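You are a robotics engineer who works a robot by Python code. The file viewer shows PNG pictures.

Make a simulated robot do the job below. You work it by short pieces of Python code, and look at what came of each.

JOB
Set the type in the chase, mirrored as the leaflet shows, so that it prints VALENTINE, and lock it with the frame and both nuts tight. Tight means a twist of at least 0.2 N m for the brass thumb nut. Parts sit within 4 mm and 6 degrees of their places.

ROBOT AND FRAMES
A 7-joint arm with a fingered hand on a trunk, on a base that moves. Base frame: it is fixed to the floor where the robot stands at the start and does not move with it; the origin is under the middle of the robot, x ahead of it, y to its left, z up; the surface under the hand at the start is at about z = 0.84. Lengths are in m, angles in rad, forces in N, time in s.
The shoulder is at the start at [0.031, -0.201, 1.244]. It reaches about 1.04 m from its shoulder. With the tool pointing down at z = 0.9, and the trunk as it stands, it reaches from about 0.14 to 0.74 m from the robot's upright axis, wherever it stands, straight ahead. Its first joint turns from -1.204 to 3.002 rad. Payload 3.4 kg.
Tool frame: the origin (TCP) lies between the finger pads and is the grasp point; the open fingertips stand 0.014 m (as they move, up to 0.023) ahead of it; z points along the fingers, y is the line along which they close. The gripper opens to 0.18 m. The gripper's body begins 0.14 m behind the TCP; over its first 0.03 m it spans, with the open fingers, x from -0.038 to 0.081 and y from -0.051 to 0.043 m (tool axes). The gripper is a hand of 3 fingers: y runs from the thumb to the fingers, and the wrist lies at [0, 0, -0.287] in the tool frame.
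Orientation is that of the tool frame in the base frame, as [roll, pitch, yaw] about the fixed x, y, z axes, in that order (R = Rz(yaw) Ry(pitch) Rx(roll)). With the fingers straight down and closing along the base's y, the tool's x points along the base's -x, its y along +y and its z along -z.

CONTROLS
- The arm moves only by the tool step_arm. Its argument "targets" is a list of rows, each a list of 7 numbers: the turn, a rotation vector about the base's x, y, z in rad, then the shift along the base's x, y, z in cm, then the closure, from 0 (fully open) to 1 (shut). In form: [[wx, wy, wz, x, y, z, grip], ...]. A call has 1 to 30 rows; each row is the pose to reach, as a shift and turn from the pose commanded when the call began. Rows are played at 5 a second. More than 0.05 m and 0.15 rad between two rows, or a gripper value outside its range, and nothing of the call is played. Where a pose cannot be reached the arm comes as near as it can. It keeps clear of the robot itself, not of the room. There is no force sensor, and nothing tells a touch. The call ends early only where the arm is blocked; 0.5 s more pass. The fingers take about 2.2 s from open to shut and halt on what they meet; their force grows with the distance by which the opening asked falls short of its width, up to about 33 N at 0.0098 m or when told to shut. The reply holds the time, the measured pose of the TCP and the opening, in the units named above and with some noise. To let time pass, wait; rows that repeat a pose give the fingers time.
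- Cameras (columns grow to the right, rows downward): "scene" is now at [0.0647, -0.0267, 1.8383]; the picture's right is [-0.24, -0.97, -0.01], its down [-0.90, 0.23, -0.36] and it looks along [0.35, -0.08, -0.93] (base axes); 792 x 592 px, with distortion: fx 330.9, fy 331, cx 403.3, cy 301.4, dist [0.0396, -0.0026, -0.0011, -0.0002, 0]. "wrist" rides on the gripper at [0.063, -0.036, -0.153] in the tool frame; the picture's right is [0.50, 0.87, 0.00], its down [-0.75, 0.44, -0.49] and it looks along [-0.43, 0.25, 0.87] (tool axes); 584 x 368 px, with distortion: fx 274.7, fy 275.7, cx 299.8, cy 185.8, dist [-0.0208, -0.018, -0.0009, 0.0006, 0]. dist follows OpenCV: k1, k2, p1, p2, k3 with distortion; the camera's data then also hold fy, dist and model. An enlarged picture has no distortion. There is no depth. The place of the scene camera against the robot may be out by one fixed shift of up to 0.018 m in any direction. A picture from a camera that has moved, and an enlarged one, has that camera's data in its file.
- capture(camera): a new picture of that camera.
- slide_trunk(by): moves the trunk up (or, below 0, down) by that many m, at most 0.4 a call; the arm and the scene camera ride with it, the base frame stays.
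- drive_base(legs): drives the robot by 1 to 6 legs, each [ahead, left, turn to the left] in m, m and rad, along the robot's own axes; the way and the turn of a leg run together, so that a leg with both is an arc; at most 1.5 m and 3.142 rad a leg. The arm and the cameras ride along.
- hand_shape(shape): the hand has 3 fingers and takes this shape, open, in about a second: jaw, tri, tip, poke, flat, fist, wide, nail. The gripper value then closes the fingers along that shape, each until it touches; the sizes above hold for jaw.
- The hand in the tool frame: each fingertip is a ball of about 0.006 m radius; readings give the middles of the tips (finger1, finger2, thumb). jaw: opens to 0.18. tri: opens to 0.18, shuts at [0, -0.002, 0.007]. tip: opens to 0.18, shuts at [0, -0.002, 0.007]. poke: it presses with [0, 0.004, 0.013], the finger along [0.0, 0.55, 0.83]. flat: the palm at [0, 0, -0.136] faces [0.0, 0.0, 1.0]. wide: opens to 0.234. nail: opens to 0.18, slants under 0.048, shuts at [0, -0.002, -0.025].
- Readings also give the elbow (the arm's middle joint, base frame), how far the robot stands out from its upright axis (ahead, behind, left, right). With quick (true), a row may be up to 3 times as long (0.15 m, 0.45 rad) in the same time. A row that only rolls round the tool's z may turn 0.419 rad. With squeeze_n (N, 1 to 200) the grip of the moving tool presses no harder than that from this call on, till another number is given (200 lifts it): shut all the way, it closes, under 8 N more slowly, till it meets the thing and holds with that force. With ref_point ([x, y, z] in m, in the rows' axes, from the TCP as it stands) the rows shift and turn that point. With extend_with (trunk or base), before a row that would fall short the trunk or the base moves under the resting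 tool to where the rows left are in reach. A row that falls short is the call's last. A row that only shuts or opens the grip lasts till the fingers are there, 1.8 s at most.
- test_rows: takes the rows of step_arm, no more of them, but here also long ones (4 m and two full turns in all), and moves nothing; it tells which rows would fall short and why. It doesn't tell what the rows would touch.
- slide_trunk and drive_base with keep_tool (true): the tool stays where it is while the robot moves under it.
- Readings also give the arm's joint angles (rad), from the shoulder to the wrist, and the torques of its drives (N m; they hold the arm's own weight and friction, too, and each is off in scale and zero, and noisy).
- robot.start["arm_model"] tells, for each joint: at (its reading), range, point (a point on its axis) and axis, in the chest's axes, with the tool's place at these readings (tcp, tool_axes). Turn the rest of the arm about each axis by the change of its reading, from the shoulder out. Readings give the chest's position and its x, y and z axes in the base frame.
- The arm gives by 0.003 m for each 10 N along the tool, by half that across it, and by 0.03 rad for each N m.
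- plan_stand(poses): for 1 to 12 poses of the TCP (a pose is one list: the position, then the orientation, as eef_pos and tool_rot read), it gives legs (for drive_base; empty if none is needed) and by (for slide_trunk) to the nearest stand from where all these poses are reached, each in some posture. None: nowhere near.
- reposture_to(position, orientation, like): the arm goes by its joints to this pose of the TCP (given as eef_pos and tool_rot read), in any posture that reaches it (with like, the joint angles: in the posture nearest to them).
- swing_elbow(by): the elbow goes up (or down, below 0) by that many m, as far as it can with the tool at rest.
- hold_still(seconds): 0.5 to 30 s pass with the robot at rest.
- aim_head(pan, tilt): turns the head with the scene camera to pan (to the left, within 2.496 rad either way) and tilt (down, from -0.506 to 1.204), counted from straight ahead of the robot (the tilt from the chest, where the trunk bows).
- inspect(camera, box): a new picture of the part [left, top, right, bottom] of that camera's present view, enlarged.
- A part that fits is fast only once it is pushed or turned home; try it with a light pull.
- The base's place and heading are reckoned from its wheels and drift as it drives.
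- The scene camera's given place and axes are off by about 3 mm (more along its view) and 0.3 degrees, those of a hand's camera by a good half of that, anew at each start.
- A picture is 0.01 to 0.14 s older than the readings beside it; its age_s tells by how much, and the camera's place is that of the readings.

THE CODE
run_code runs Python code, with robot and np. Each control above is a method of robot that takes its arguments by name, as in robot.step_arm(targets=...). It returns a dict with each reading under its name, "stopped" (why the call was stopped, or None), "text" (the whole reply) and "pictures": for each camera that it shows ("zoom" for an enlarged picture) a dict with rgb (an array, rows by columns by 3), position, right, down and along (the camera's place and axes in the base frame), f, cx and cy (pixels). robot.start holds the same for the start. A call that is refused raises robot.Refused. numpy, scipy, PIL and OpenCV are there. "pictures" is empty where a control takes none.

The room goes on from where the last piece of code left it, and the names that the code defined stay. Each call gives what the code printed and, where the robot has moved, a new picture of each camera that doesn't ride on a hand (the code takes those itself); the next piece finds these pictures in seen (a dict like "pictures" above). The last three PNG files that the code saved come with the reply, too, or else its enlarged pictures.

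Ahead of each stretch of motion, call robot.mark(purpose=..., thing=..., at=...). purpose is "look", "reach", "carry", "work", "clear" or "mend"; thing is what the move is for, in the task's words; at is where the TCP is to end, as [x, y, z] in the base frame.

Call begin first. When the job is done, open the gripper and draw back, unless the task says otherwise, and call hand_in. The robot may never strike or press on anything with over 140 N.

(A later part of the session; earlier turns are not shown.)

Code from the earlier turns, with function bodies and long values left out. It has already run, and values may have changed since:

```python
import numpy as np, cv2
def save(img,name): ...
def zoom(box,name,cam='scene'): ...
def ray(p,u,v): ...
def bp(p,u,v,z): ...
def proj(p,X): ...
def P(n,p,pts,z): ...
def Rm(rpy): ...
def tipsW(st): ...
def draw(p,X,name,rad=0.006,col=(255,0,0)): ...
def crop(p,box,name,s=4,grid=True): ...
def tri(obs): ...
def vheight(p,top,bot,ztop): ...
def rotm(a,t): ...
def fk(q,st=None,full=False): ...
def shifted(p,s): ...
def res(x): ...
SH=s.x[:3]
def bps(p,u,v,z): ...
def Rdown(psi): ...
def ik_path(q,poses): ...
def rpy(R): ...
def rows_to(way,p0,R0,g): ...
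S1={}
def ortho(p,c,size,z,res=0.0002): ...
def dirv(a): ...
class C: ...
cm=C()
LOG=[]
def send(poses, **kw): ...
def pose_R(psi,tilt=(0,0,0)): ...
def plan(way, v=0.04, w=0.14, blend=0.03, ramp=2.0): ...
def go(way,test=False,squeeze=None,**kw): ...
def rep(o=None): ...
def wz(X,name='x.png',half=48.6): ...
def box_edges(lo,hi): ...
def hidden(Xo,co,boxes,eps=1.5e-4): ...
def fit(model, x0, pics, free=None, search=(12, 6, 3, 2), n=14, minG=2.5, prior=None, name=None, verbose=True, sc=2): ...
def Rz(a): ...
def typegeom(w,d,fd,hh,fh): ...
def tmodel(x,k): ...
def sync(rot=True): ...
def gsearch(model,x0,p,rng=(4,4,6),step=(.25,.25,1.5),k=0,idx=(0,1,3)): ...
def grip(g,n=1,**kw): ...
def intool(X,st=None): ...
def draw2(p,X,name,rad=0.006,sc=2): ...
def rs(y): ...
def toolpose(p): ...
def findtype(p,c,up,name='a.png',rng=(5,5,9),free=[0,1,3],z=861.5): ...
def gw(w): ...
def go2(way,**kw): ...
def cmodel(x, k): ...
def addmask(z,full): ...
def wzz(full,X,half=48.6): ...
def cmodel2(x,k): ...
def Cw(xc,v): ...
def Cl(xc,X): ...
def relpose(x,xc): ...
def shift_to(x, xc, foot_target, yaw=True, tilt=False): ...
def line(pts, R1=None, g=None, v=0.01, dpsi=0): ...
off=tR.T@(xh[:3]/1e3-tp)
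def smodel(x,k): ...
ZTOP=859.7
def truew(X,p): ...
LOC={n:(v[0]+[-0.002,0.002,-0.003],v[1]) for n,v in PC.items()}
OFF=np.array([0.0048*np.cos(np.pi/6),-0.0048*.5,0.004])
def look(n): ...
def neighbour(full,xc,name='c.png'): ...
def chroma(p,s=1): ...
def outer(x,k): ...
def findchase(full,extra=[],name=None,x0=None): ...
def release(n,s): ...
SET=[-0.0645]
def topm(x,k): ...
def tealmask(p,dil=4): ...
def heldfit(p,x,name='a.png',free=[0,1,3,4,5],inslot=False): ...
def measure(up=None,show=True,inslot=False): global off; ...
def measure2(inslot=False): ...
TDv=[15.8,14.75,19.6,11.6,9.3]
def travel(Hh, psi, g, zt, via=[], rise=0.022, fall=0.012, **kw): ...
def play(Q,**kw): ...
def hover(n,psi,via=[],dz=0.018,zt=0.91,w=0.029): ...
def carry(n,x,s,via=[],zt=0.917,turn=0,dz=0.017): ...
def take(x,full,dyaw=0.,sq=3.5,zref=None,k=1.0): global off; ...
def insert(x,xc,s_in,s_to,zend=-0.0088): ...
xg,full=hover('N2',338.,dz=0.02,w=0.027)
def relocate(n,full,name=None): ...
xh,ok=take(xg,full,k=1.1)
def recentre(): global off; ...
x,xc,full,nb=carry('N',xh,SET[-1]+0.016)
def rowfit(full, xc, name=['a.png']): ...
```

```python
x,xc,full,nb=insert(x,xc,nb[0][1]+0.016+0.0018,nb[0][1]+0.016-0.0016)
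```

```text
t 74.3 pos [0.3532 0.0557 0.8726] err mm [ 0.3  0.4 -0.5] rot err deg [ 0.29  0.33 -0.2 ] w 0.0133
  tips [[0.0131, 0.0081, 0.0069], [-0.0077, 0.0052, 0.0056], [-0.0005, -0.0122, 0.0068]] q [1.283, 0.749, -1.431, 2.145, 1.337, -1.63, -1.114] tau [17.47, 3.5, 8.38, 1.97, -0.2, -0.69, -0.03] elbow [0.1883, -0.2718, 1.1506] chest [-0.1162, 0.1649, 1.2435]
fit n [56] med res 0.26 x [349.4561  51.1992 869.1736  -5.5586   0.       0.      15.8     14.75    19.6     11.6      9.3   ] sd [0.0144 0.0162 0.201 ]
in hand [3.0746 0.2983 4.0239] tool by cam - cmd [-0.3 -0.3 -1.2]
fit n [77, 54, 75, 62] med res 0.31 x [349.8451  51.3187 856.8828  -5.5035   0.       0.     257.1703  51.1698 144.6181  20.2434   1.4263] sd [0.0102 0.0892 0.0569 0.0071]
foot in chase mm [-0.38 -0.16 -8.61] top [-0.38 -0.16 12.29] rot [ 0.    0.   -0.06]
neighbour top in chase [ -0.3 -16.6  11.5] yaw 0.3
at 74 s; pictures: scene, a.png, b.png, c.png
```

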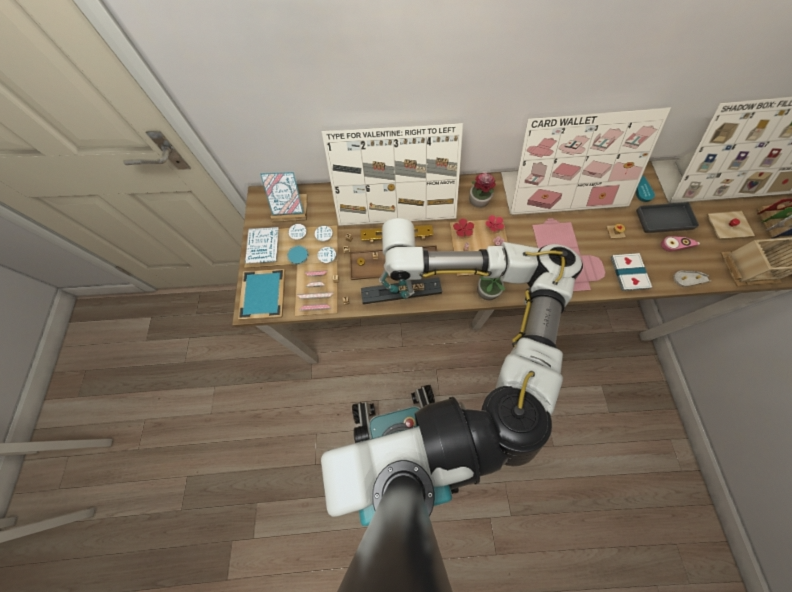

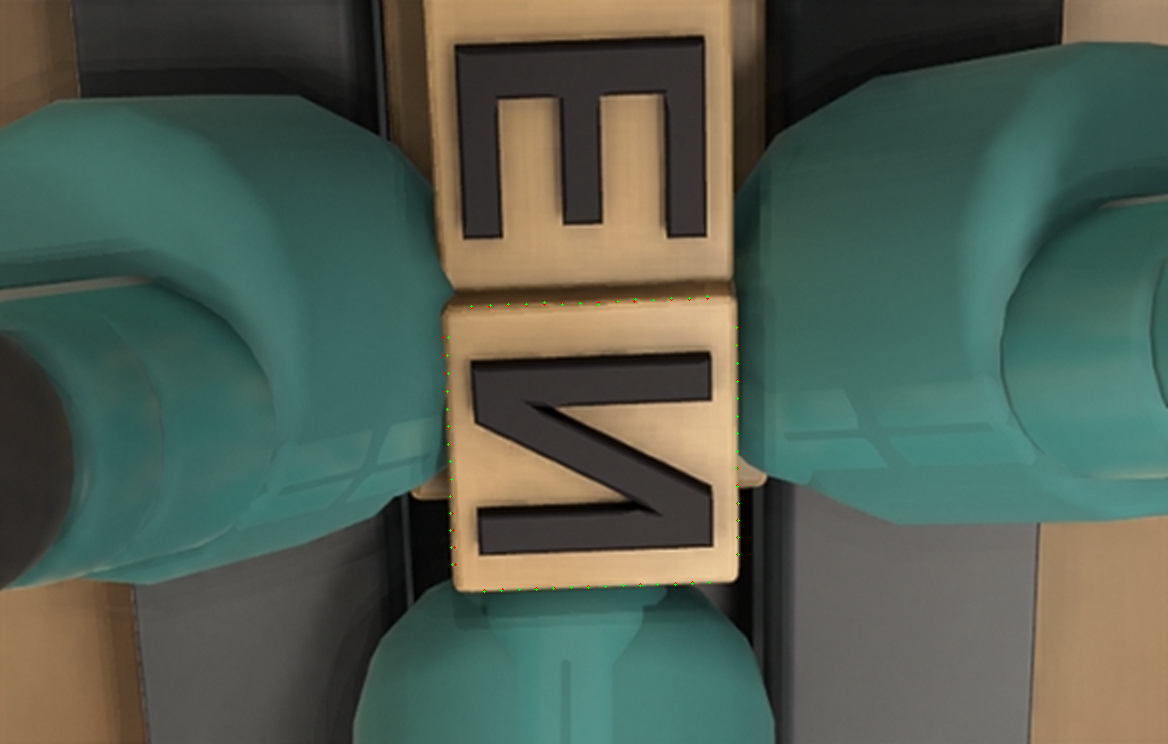

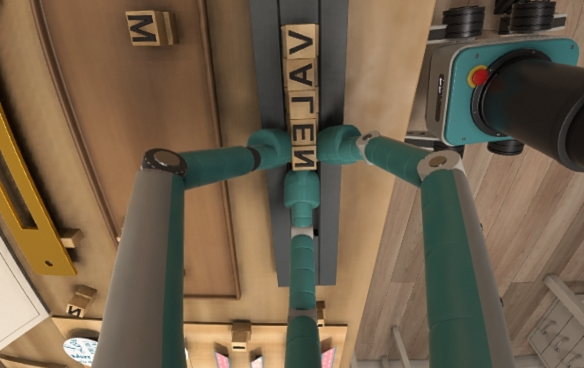

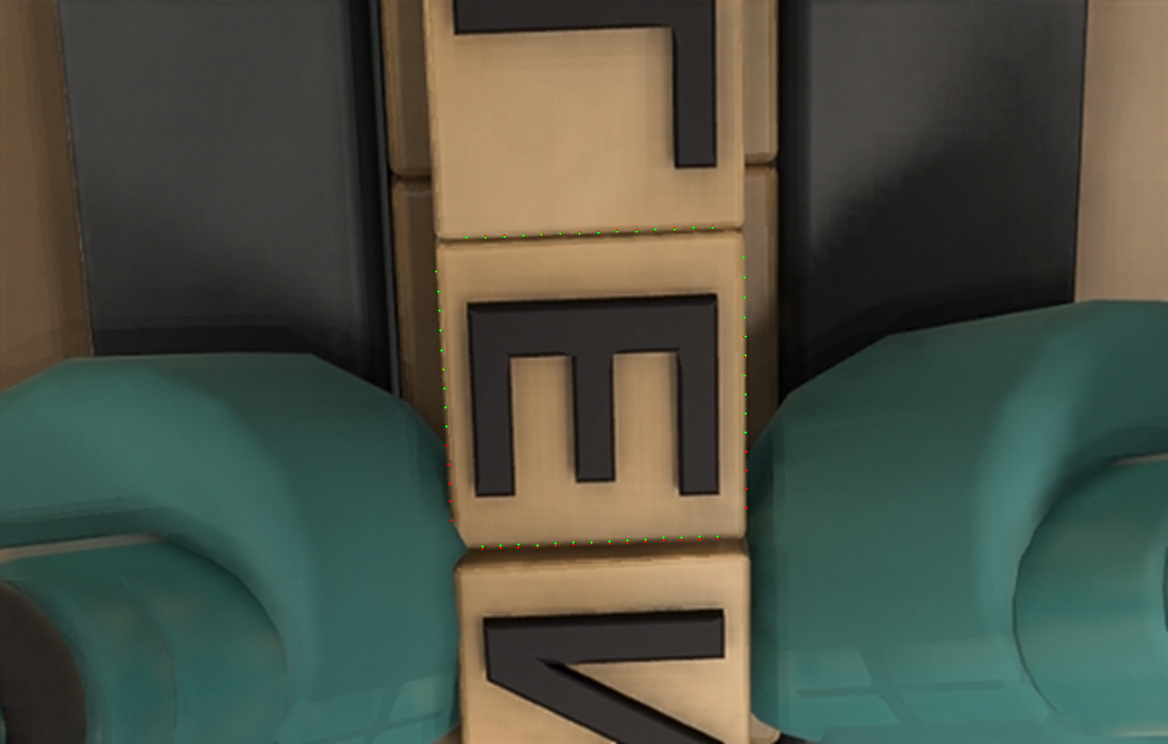

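```python
SET[-1]=nb[0][1]
full,xc=release('N',SET[-1]+0.0159)
rowfit(full,xc)
xg,full=hover('T',LOC['T'][1]+240,dz=0.02,w=0.027)
```

```text
fit n [77, 59, 66, 64] med res 0.31 x [350.1104  51.248  857.2765  -5.4097   0.       0.     257.1703  51.1698 144.6181  20.2434   1.4263] sd [0.0102 0.0898 0.0591 0.0075]
neighbour top in chase [ 1.09 -0.14 11.5 ] yaw -2.2
height by size +0.7
[[ -0.16   0.33  -0.22  -0.26   1.09]
 [-64.06 -48.03 -32.5  -16.68  -0.14]
 [  0.     0.02   0.07   0.03  -2.01]] pitch [16.03 15.53 15.82 16.54]
10 rows: every row is in reach
t 78.7 pos [0.3603 0.2363 0.8834] err mm [ 1.1 -0.6  0.9] rot err deg [ 0.39  0.2  -0.13] w 0.028
  tips [[0.0186, 0.0091, 0.0069], [-0.0182, 0.0092, 0.007], [0.0003, -0.0202, 0.007]] q [1.328, 0.309, -1.471, 1.913, 1.325, -1.667, -1.002] tau [20.97, -1.31, 9.79, 1.92, -0.75, 0.08, 0.01] elbow [0.2643, -0.1195, 1.1438] chest [-0.1158, 0.1659, 1.244]
fit n [172] med res 0.31 x [358.7068 234.429  859.7     -2.1859   0.       0.      15.8     14.75    19.6     11.6      9.3   ] sd [0.0106 0.0129 0.089 ]
fit n [172] med res 0.32 x [358.6901 234.2124 860.249   -2.2503   0.       0.      15.8     14.75    19.6     11.6      9.3   ] sd [0.0101 0.0647 0.1717 0.0807]
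type in tool [ 0.1135 -1.6363 23.4134] yaw -2.2503220549627434 tool-cmd [-0.9 -0.2 -0. ]
at 79 s; pictures: scene, c.png, a.png, b.png
```

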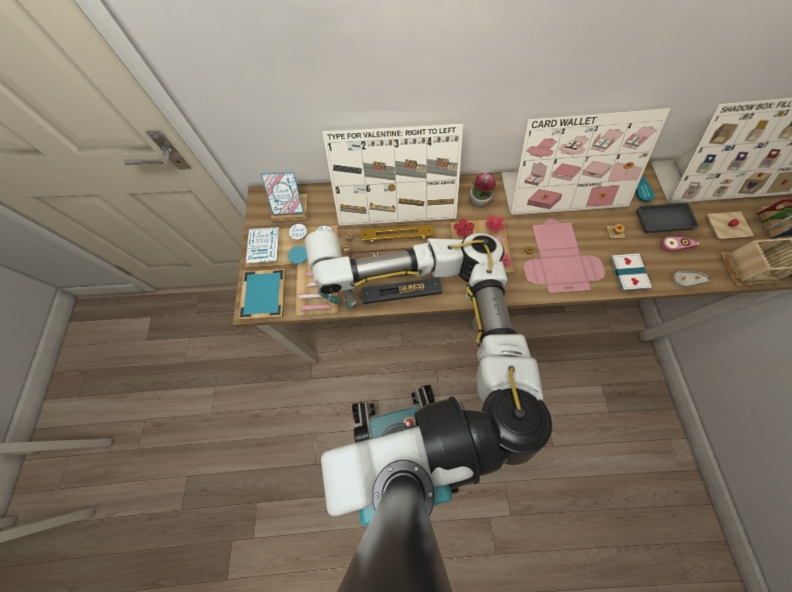

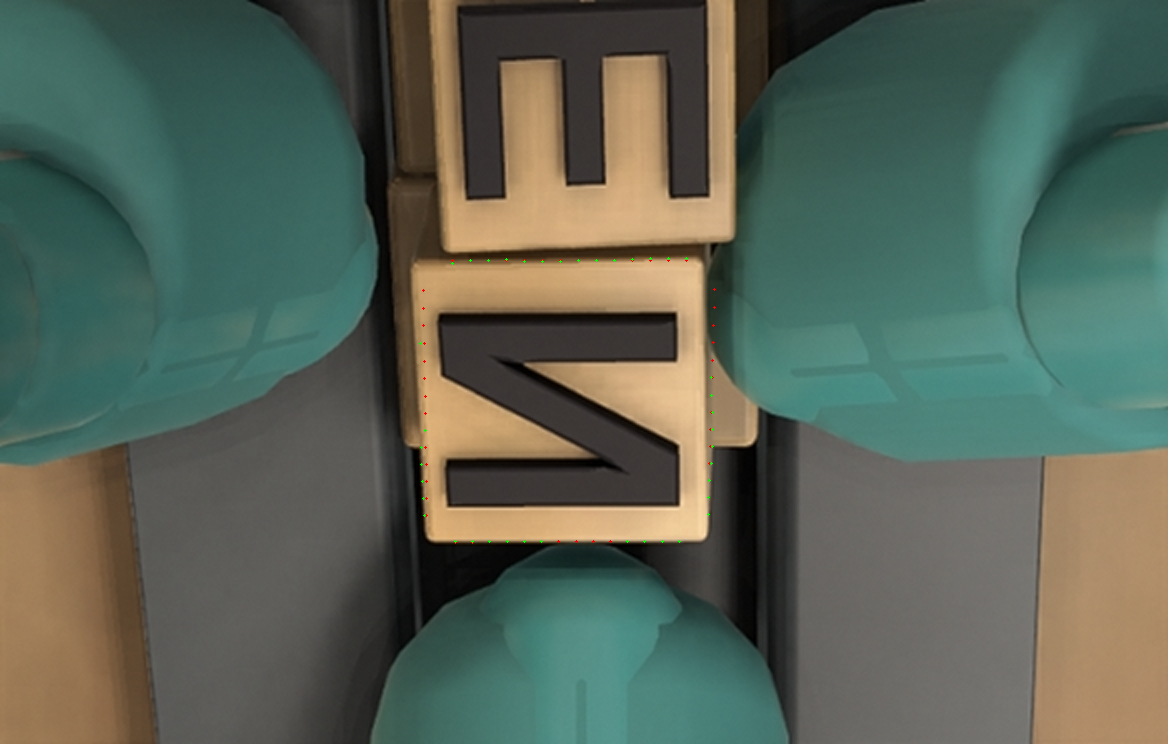

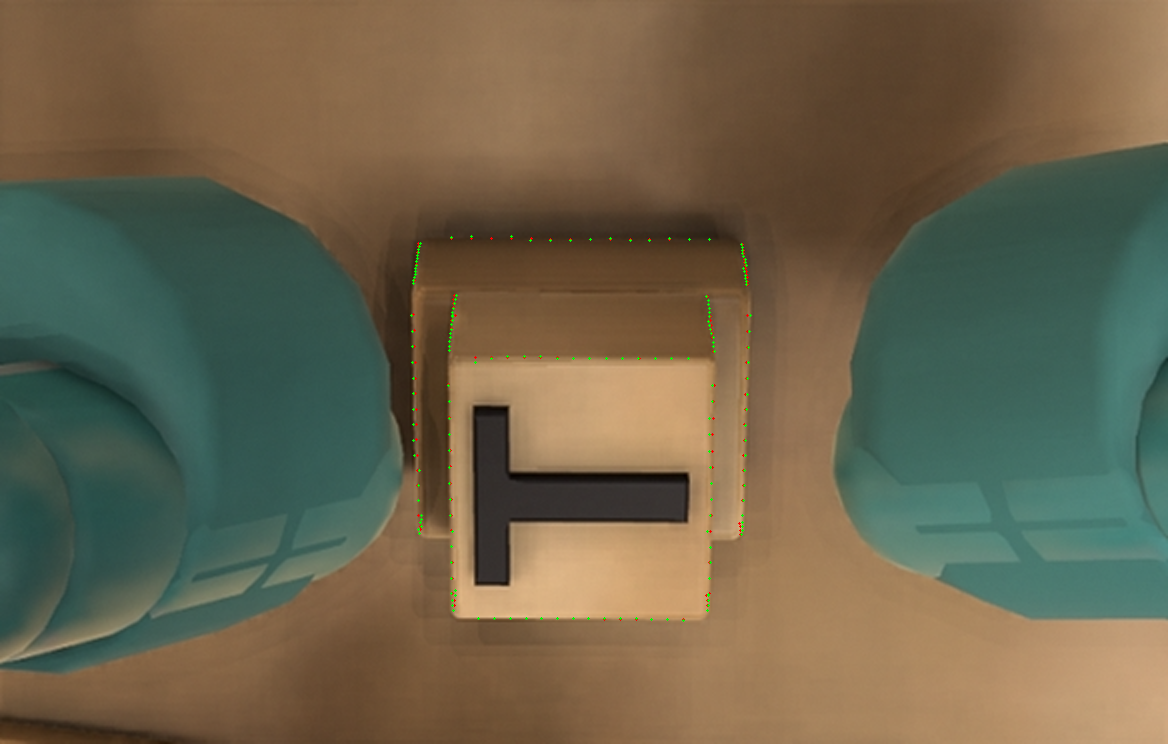

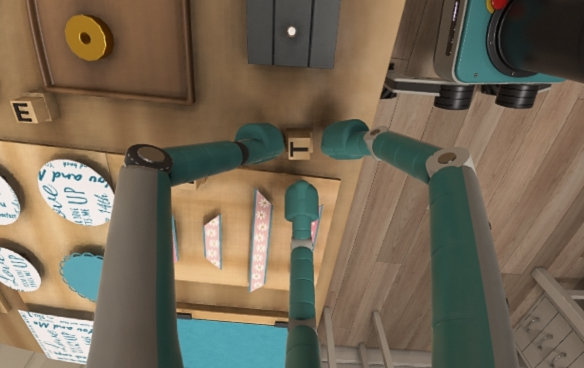

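```python
s_=zoom([385,268,445,308],'b.png')
for o in LOG[-3:]: print(o['time_s'],o['width'],o['fingertips'])
nut1p=wzz(full,np.array([0.489,0.16,0.85]));save(nut1p['rgb'],'c.png')
relocate('E2',full,'a.png')
```

```text
74.3 0.0133 [[0.0131, 0.0081, 0.0069], [-0.0077, 0.0052, 0.0056], [-0.0005, -0.0122, 0.0068]]
76.0 0.0286 [[0.0139, 0.0078, 0.0061], [-0.0115, 0.0075, 0.0052], [0.0004, -0.0187, 0.0059]]
78.7 0.028 [[0.0186, 0.0091, 0.0069], [-0.0182, 0.0092, 0.007], [0.0003, -0.0202, 0.007]]
fit n [194] med res 0.46 x [540.4753 200.19   859.7     83.7717   0.       0.      15.8     14.75    19.6     11.6      9.3   ] sd [0.018  0.0101 0.1044]
E2 (array([0.5413, 0.2018, 0.8585]), np.float64(83.77173838089749)) [0.5434 0.1995 0.8585]
at 79 s; pictures: b.png, c.png, a.png
```

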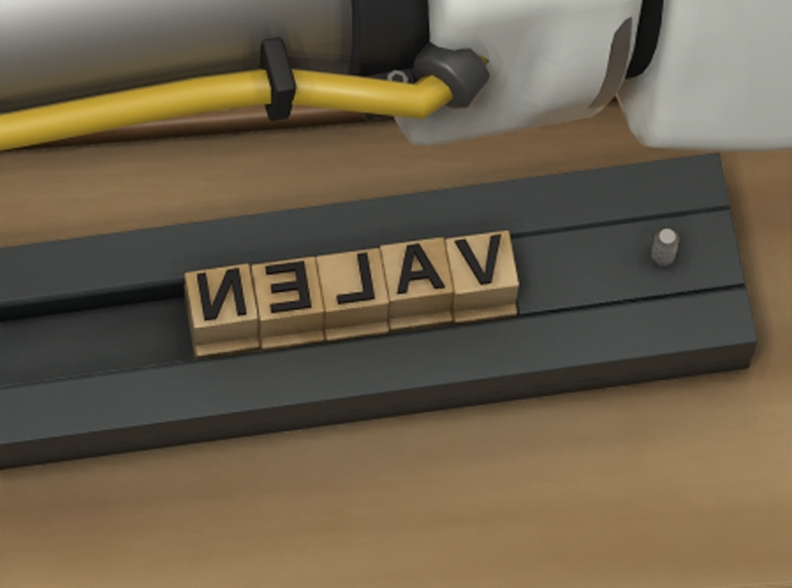

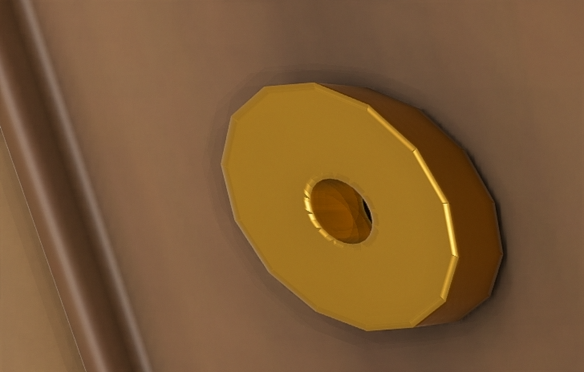

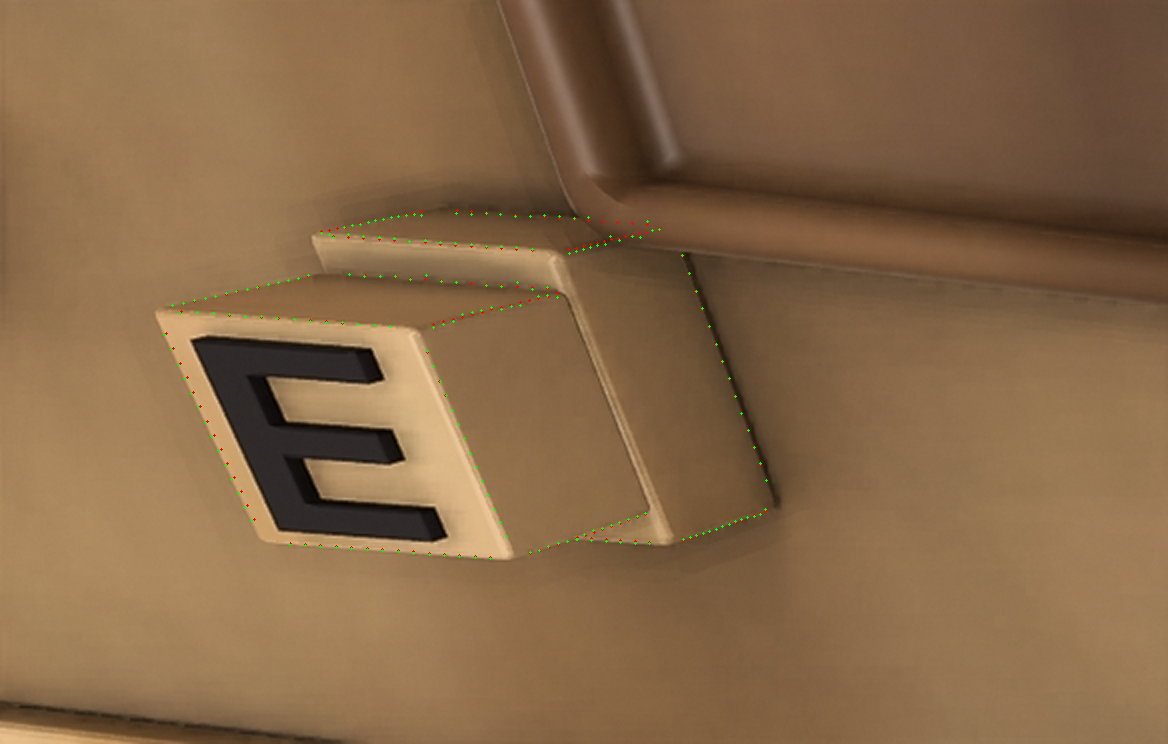

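```python
print('ribbon tips',bp(full,323,204,.855),bp(full,258,190,.855),bp(full,271,205,.855))
SET[-1]=-0.0006;OFF[2]=0.005
def take2(n,xg,full,s,**kw):
    xh,ok=take(xg,full,**kw)
    u=np.array([np.cos(np.pi/6),-.5,0]);ok=abs(xh[4])<5 and abs(xh[5])<5 and 0.0005<off@u<0.0055 and np.linalg.norm(off[:2])<.006 and 0.011<cm.st['width']<0.02
    if not ok: print('check grasp');return xh,None,None,None
    recentre();return carry(n,xh,s)
x,xc,full,nb=take2('T',xg,full,SET[-1]+0.016,k=1.05)
```

```text
ribbon tips [0.3418 0.2832 0.855 ] [0.3913 0.2685 0.855 ] [0.3826 0.2825 0.855 ]
step [  1.4222   4.3075 -18.6683] -0.18256338074274936
t 80.7 pos [0.3614 0.2405 0.8642] err mm [ 0.8 -0.7  0.4] rot err deg [0.39 0.2  0.05] w 0.016
  tips [[0.0109, 0.0077, 0.0074], [-0.0068, 0.0037, 0.0048], [0.0001, -0.0131, 0.0056]] q [1.304, 0.297, -1.494, 1.888, 1.292, -1.642, -1.012] tau [21.5, -0.54, 10.0, 2.26, -0.65, 0.0, -0.05] elbow [0.2613, -0.1149, 1.135] chest [-0.1158, 0.1657, 1.244]
fit n [55, 34] med res 0.20 x [358.6475 235.6478 859.8592  -4.9229   0.5811  -0.5609  15.8     14.75    19.6     11.6      9.3   ] sd [0.0124 0.0193 0.1076 0.0853 0.152 ]
in hand [ 3.0122 -0.6883  5.0085]
yaw in hand 2.8994335799324062
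10 rows: every row is in reach
t 83.3 pos [0.3526 0.0736 0.899 ] err mm [ 0.1 -1.1  0.1] rot err deg [0.07 0.2  0.13] w 0.0155
  tips [[0.0122, 0.0064, 0.0069], [-0.0068, 0.0037, 0.0048], [0.0001, -0.0137, 0.0073]] q [1.312, 0.705, -1.407, 2.157, 1.368, -1.674, -1.134] tau [18.94, 1.22, 9.48, 1.55, -0.73, 0.07, -0.03] elbow [0.2028, -0.2549, 1.1583] chest [-0.1168, 0.1638, 1.2449]
fit n [55, 34] med res 0.25 x [350.1718  69.7074 893.466   -3.7369  -0.5507  -2.13    15.8     14.75    19.6     11.6      9.3   ] sd [0.0168 0.0177 0.1105 0.0834 0.2087]
in hand [ 3.4631 -1.4726  5.0095] tool by cam - cmd [-0.9  0.4 -1.7]
fit n [74, 69, 77, 79] med res 0.26 x [350.2804  52.9557 856.7943  -5.4756   0.       0.     257.1703  51.1698 144.6181  20.2434   1.4263] sd [0.0101 0.0758 0.0601 0.0073]
foot in chase mm [-0.91 16.54 15.79] top [-1.71 16.66 36.67] rot [-0.38 -2.17  1.74]
neighbour top in chase [ 0.23 -0.43 11.5 ] yaw 0.4
at 83 s; pictures: scene, a.png, b.png, c.png
```

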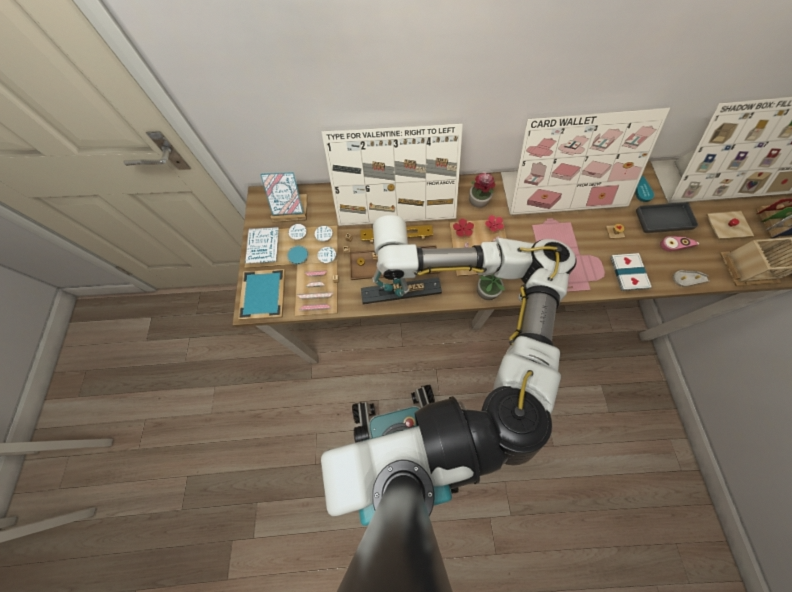

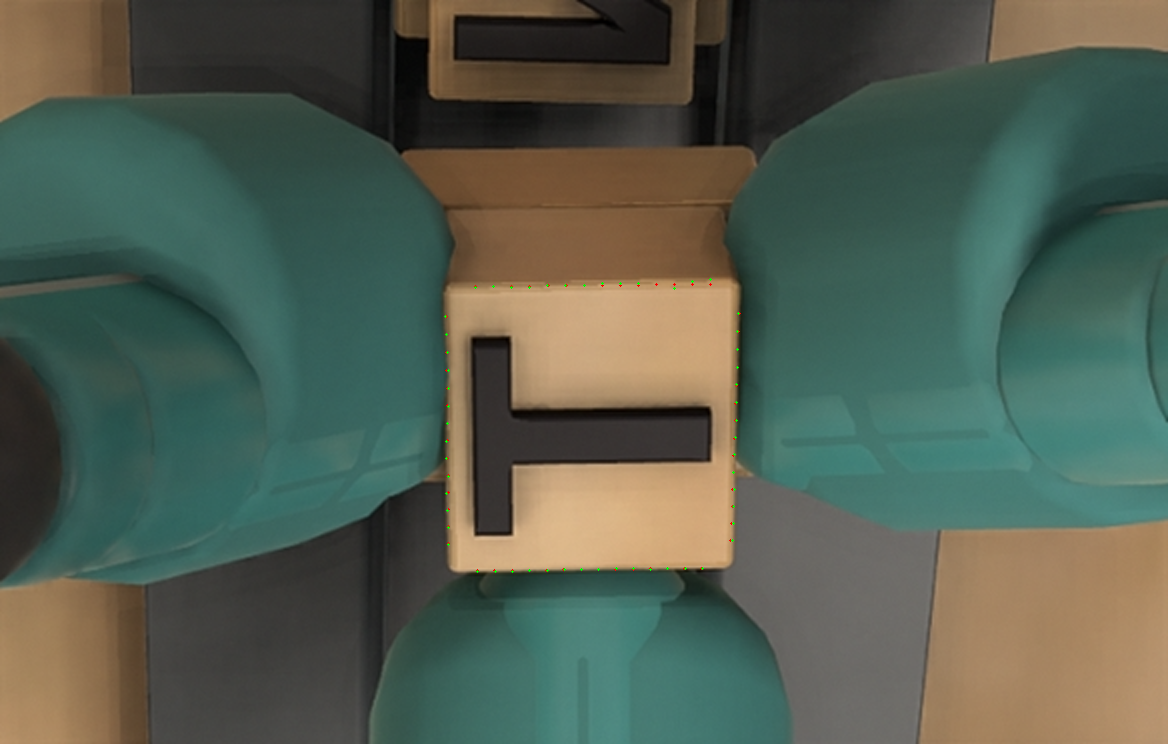

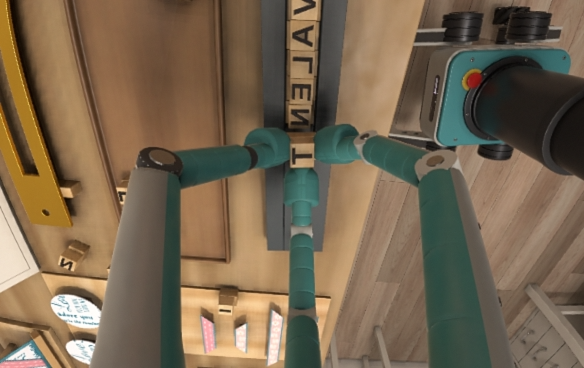

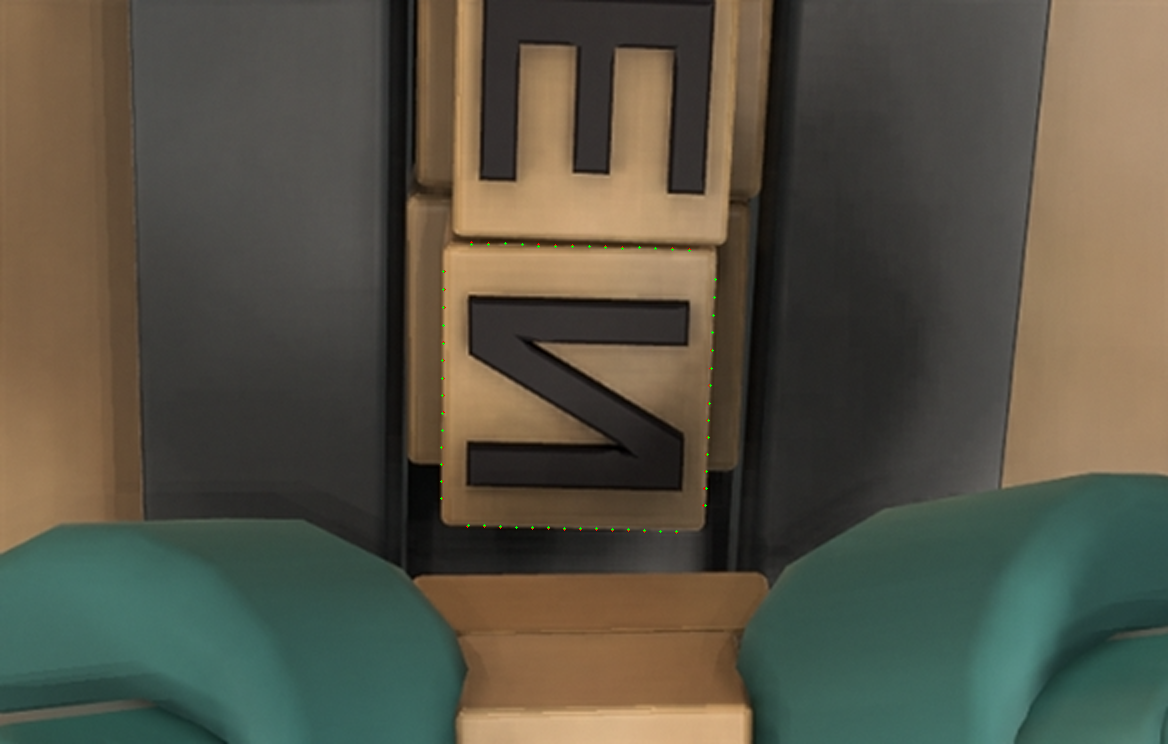

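```python
relocate('I',full,'d.png');relocate('N1',full)
x,xc,full,nb=insert(x,xc,nb[0][1]+0.016+0.0018,nb[0][1]+0.016-0.0013,zend=-0.0083)
```

```text
fit n [198] med res 0.46 x [442.8411 258.1623 859.7    -11.4425   0.       0.      15.8     14.75    19.6     11.6      9.3   ] sd [0.0201 0.0445 0.1387]
I (array([0.4437, 0.2598, 0.8585]), np.float64(-11.442546966675394)) [0.4435 0.2535 0.8585]
fit n [183] med res 0.27 x [586.6171 183.0864 859.7     51.3403   0.       0.      15.8     14.75    19.6     11.6      9.3   ] sd [0.0251 0.0214 0.0953]
N1 (array([0.5874, 0.1847, 0.8585]), np.float64(51.3402980740626)) [0.5888 0.1835 0.8585]
t 84.7 pos [0.3529 0.0709 0.8743] err mm [-1.4 -1.2 -0.6] rot err deg [ 0.11 -0.04  0.14] w 0.0154
  tips [[0.0122, 0.0064, 0.0069], [-0.0072, 0.0045, 0.0065], [0.0001, -0.0137, 0.0073]] q [1.276, 0.703, -1.419, 2.117, 1.353, -1.644, -1.143] tau [18.58, 2.83, 9.27, 1.97, -0.69, -0.36, -0.06] elbow [0.1992, -0.2555, 1.1517] chest [-0.1168, 0.1641, 1.2449]
fit n [56] med res 0.24 x [352.3436  68.1796 872.0623  -5.3109   0.       0.      15.8     14.75    19.6     11.6      9.3   ] sd [0.0156 0.0151 0.1817]
in hand [ 3.1568 -1.2546  5.0131] tool by cam - cmd [-0.1  1.   1. ]
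fit n [64, 48, 64, 68] med res 0.33 x [350.8197  52.2497 858.7118  -5.5297   0.       0.     257.1703  51.1698 144.6181  20.2434   1.4263] sd [0.0094 0.085  0.0639 0.0087]
foot in chase mm [-0.02 16.   -7.55] top [-0.02 16.   13.35] rot [0.   0.   0.22]
neighbour top in chase [ 0.12 -1.1  11.5 ] yaw 0.4
at 85 s; pictures: scene, a.png, b.png, c.png
```

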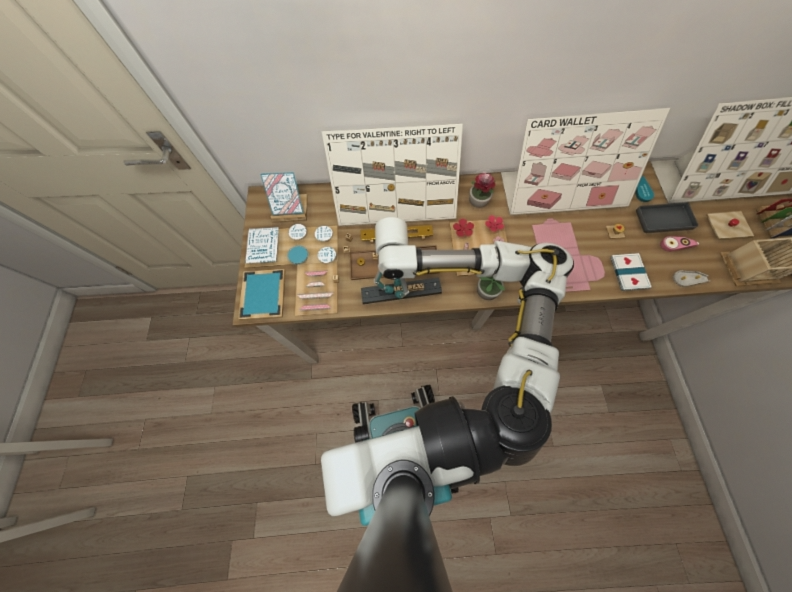

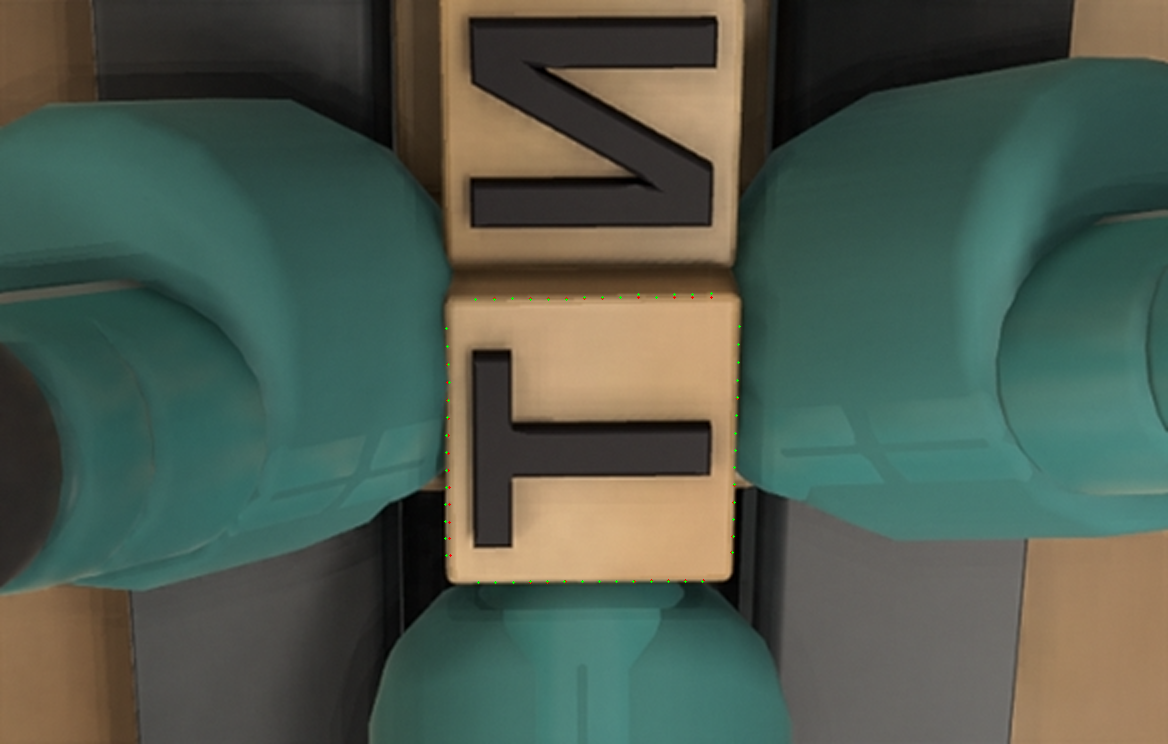

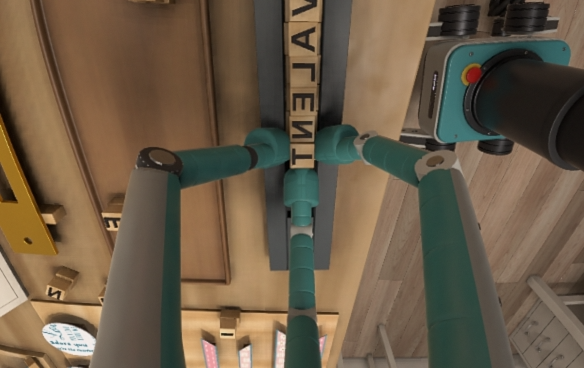

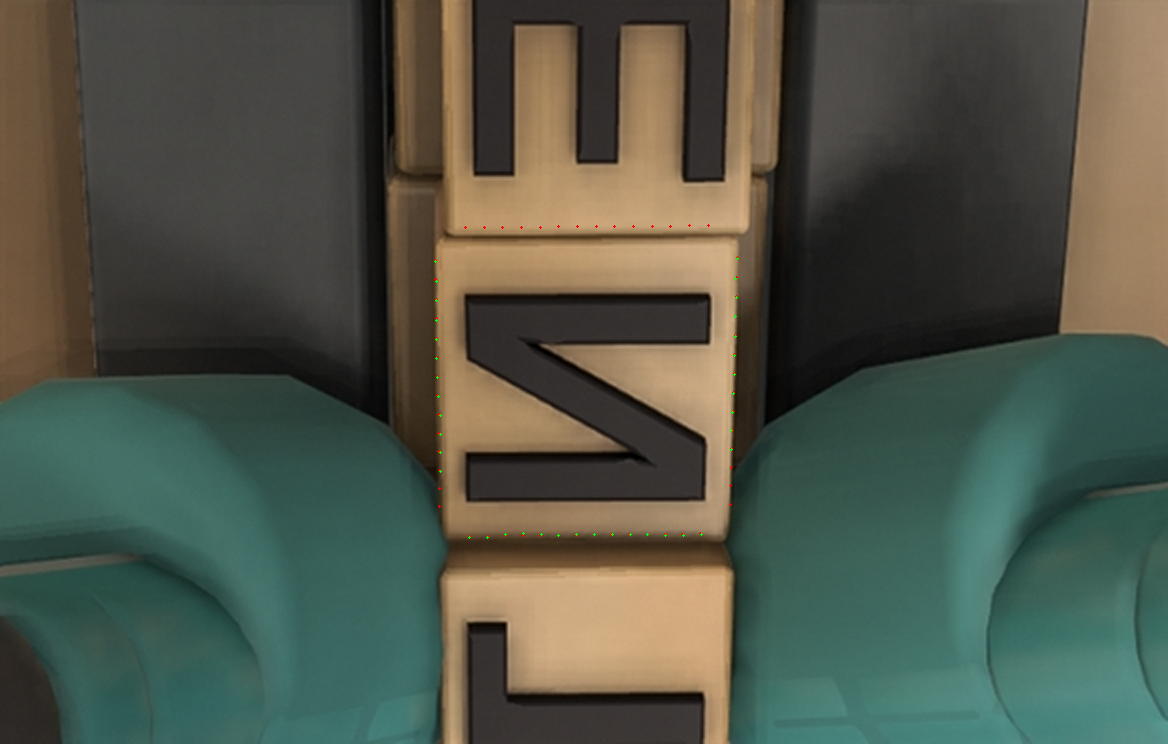

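```python
SET[-1]=-0.0008
full,xc=release('T',SET[-1]+0.016);print(cm.st['fingertips'])
LOC['I']=(np.array([0.443,0.2545,0.8615]),-11.5)
ZTOP0=ZTOP;ZTOP=862.5
xg,full=hover('I',228.5,dz=0.021,w=0.027)
p=wzz(full,xg[:3]/1e3-[0,0,.008]);xx=fit(tmodel,xg,[p],free=[0,1,2,3,4,5],search=(4,3,2),minG=1.5,name=['a.png'])
ZTOP=ZTOP0
```

```text
fit n [62, 72, 75, 63] med res 0.34 x [349.9916  52.6974 857.0553  -5.5457   0.       0.     257.1703  51.1698 144.6181  20.2434   1.4263] sd [0.0095 0.0761 0.0555 0.0076]
neighbour top in chase [ 0.25 15.61 11.5 ] yaw -0.1
height by size -1.9
[[0.0183, 0.0098, 0.0071], [-0.0168, 0.0105, 0.0068], [0.0003, -0.0202, 0.0072]]
11 rows: every row is in reach
t 88.6 pos [0.4437 0.2594 0.887 ] err mm [-0.3  0.2 -0.5] rot err deg [ 0.16  0.36 -0.17] w 0.0287
  tips [[0.0175, 0.0101, 0.0075], [-0.0168, 0.0105, 0.0068], [0.0003, -0.0202, 0.0072]] q [1.365, 0.176, -1.442, 1.567, 1.333, -1.651, -1.045] tau [23.47, -1.56, 10.06, 1.73, -0.54, -0.09, -0.01] elbow [0.2737, -0.069, 1.1532] chest [-0.1155, 0.1671, 1.2432]
fit n [170] med res 0.57 x [442.4594 253.5813 862.5    -11.8674   0.       0.      15.8     14.75    19.6     11.6      9.3   ] sd [0.0127 0.0158 0.1177]
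fit n [172] med res 0.31 x [442.3049 252.9984 864.5654 -11.8645   0.       0.      15.8     14.75    19.6     11.6      9.3   ] sd [0.0158 0.0501 0.157  0.0931]
type in tool [ 4.0033 -2.6482 23.4969] yaw -11.864495507945625 tool-cmd [ 0.2 -0.1 -0.6]
fit n [171] med res 0.27 x [442.2466 252.9443 864.7979 -12.0388  -0.1548  -0.1672  15.8     14.75    19.6     11.6      9.3   ] sd [0.018  0.0607 0.1833 0.0805 0.0797 0.0727]
at 89 s; pictures: scene, c.png, b.png, a.png
```

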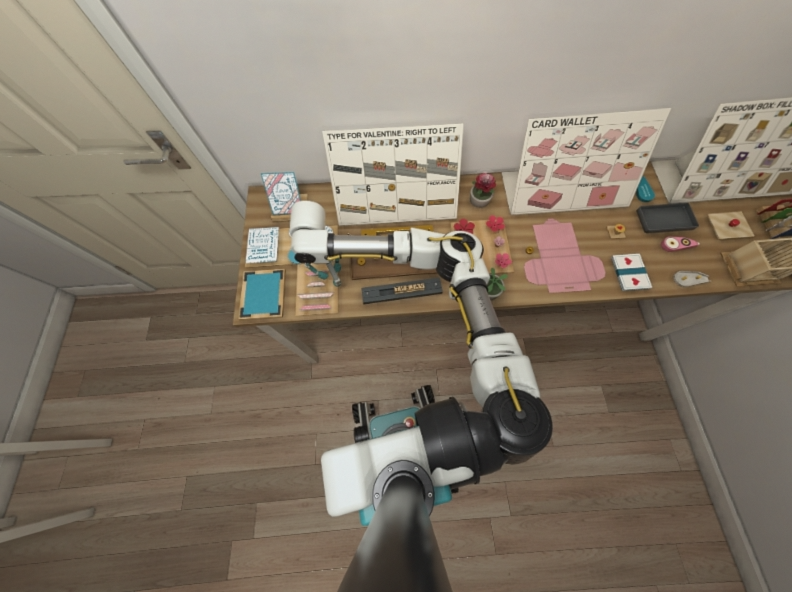

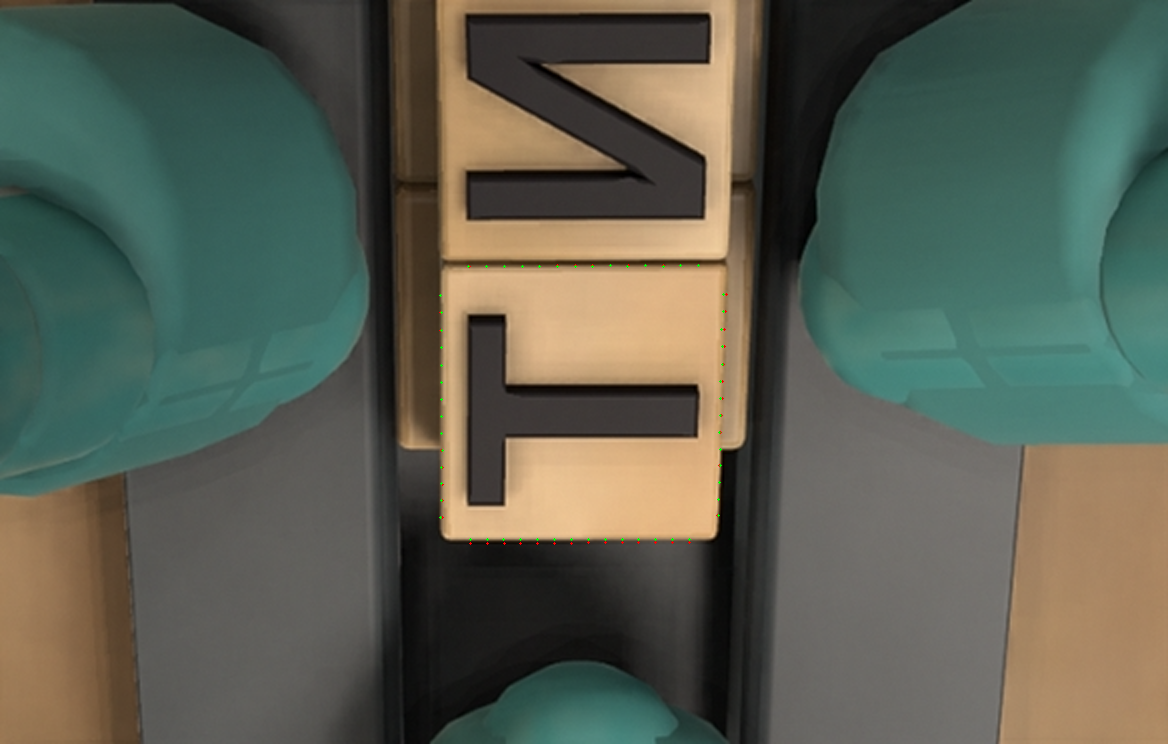

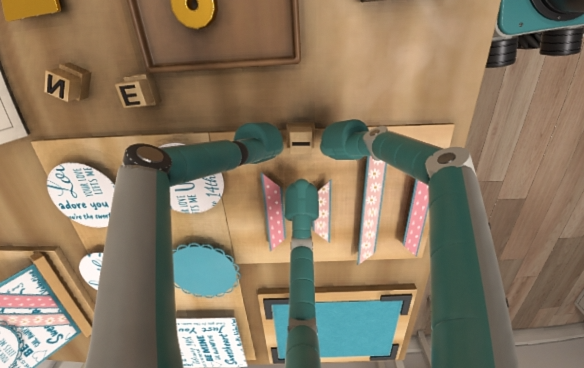

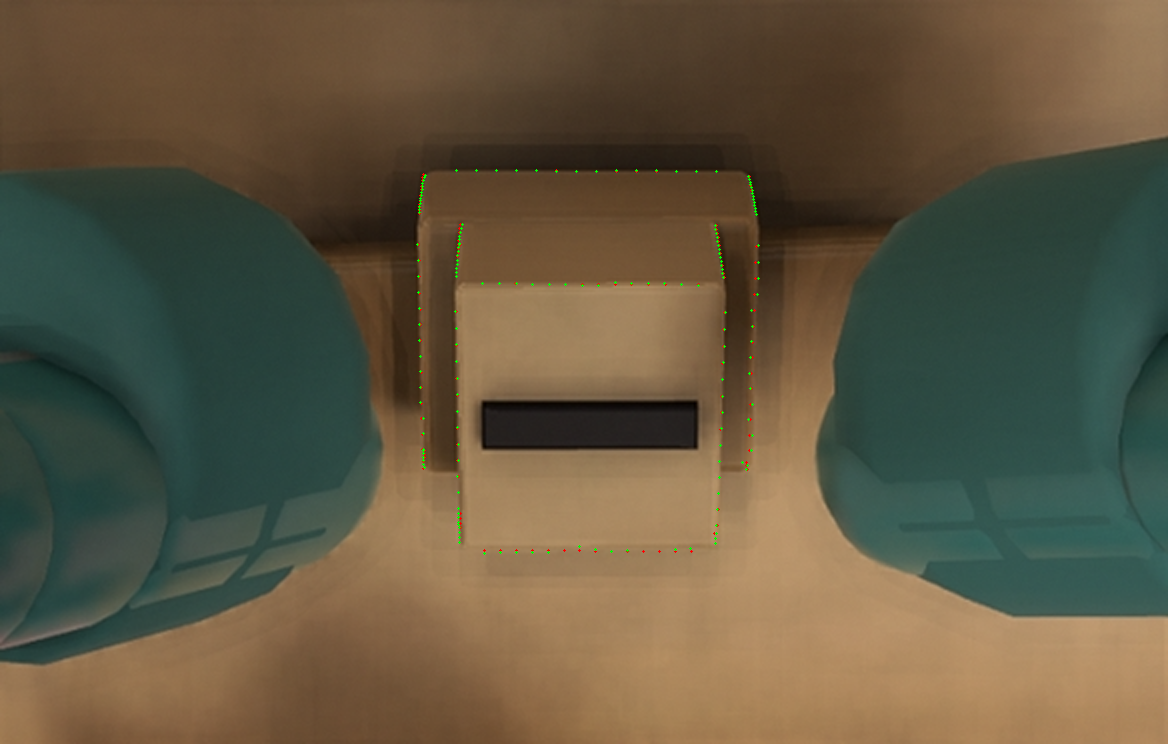

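```python
pr=wzz(full,bp(full,298,195,.855));save(pr['rgb'],'a.png')
sl=shifted(S1['l'],SH+[-.002,.002,-.002])
print(tri([(full,263.5,173),(sl,174,268)]),tri([(full,331,179),(sl,158,354)]))
print(tri([(full,268,250),(sl,36,277)]))
tp,tR=toolpose(full)
```

```text
(array([0.473 , 0.2705, 0.8603]), [array([-0.0007, -0.0007, -0.0005]), array([0.0007, 0.0007, 0.0005])]) (array([0.4255, 0.2885, 0.8547]), [array([-0.0006, -0.0007, -0.0004]), array([0.0006, 0.0007, 0.0004])])
(array([0.4899, 0.3473, 0.8553]), [array([-0.0013, -0.0004, -0.0008]), array([0.0013, 0.0004, 0.0008])])
at 89 s; pictures: a.png
```

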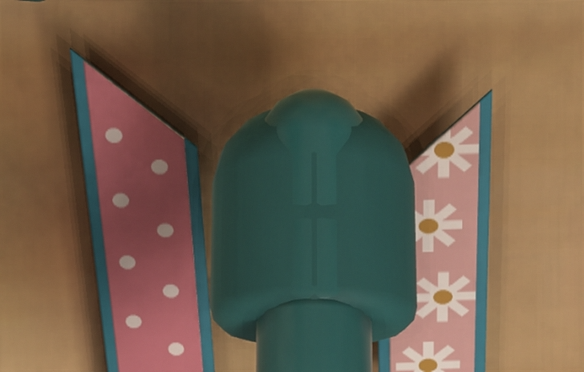

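```python
relocate('E2',full);relocate('N1',full)
x,xc,full,nb=take2('I',xg,full,SET[-1]+0.016,k=1.05,zref=863.8)
```

```text
fit n [205] med res 0.39 x [542.6033 200.3364 859.7     83.6076   0.       0.      15.8     14.75    19.6     11.6      9.3   ] sd [0.0159 0.0068 0.0615]
E2 (array([0.5436, 0.2018, 0.8585]), np.float64(83.60757882423131)) [0.5413 0.2018 0.8585]
fit n [187] med res 0.59 x [588.3329 184.0673 859.7     52.8049   0.       0.      15.8     14.75    19.6     11.6      9.3   ] sd [0.0249 0.0179 0.1849]
N1 (array([0.5894, 0.1856, 0.8585]), np.float64(52.804879002210214)) [0.5874 0.1847 0.8585]
step [  0.2721   0.3909 -18.8805] -0.2389184211566544
t 90.7 pos [0.444  0.2591 0.8672] err mm [-0.2 -0.5 -1.4] rot err deg [0.17 0.36 0.02] w 0.0167
  tips [[0.0108, 0.0083, 0.0072], [-0.0079, 0.0042, 0.005], [-0.0004, -0.0143, 0.0073]] q [1.347, 0.173, -1.471, 1.553, 1.316, -1.618, -1.049] tau [24.03, -1.28, 10.03, 2.06, -0.62, 0.01, -0.03] elbow [0.2741, -0.065, 1.1471] chest [-0.1152, 0.1652, 1.2441]
fit n [56, 32] med res 0.35 x [441.7516 255.2307 864.302  -14.9418   0.8591  -0.6685  15.8     14.75    19.6     11.6      9.3   ] sd [0.0172 0.0193 0.1345 0.097  0.1967]
in hand [ 2.5624 -1.1255  5.003 ]
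yaw in hand 3.0726885277259157
11 rows: every row is in reach
t 93.4 pos [0.3535 0.0904 0.8982] err mm [-0.4 -0.2 -0.7] rot err deg [ 0.03  0.16 -0.18] w 0.0156
  tips [[0.0118, 0.0071, 0.0073], [-0.0066, 0.0051, 0.0056], [-0.0004, -0.0143, 0.0073]] q [1.318, 0.665, -1.412, 2.14, 1.367, -1.677, -1.112] tau [19.14, 0.92, 9.47, 1.47, -0.75, 0.08, -0.04] elbow [0.2091, -0.2439, 1.1584] chest [-0.1165, 0.1649, 1.2453]
fit n [53, 33] med res 0.27 x [351.819   84.747  894.8281  -4.048    0.1517  -1.9905  15.8     14.75    19.6     11.6      9.3   ] sd [0.0176 0.0211 0.1056 0.1022 0.1558]
in hand [ 2.9937 -1.4266  5.0038] tool by cam - cmd [-0.7 -1.  -0.3]
fit n [93, 56, 78] med res 0.32 x [350.0332  52.1221 858.2017  -5.4478   0.       0.     257.1703  51.1698 144.6181  20.2434   1.4263] sd [0.0143 0.0955 0.091  0.0121]
foot in chase mm [-0.6  32.77 15.74] top [-1.32 32.65 36.63] rot [ 0.32 -1.97  1.4 ]
neighbour top in chase [ 0.18 15.25 11.5 ] yaw -0.5
at 93 s; pictures: scene, a.png, b.png, c.png
```

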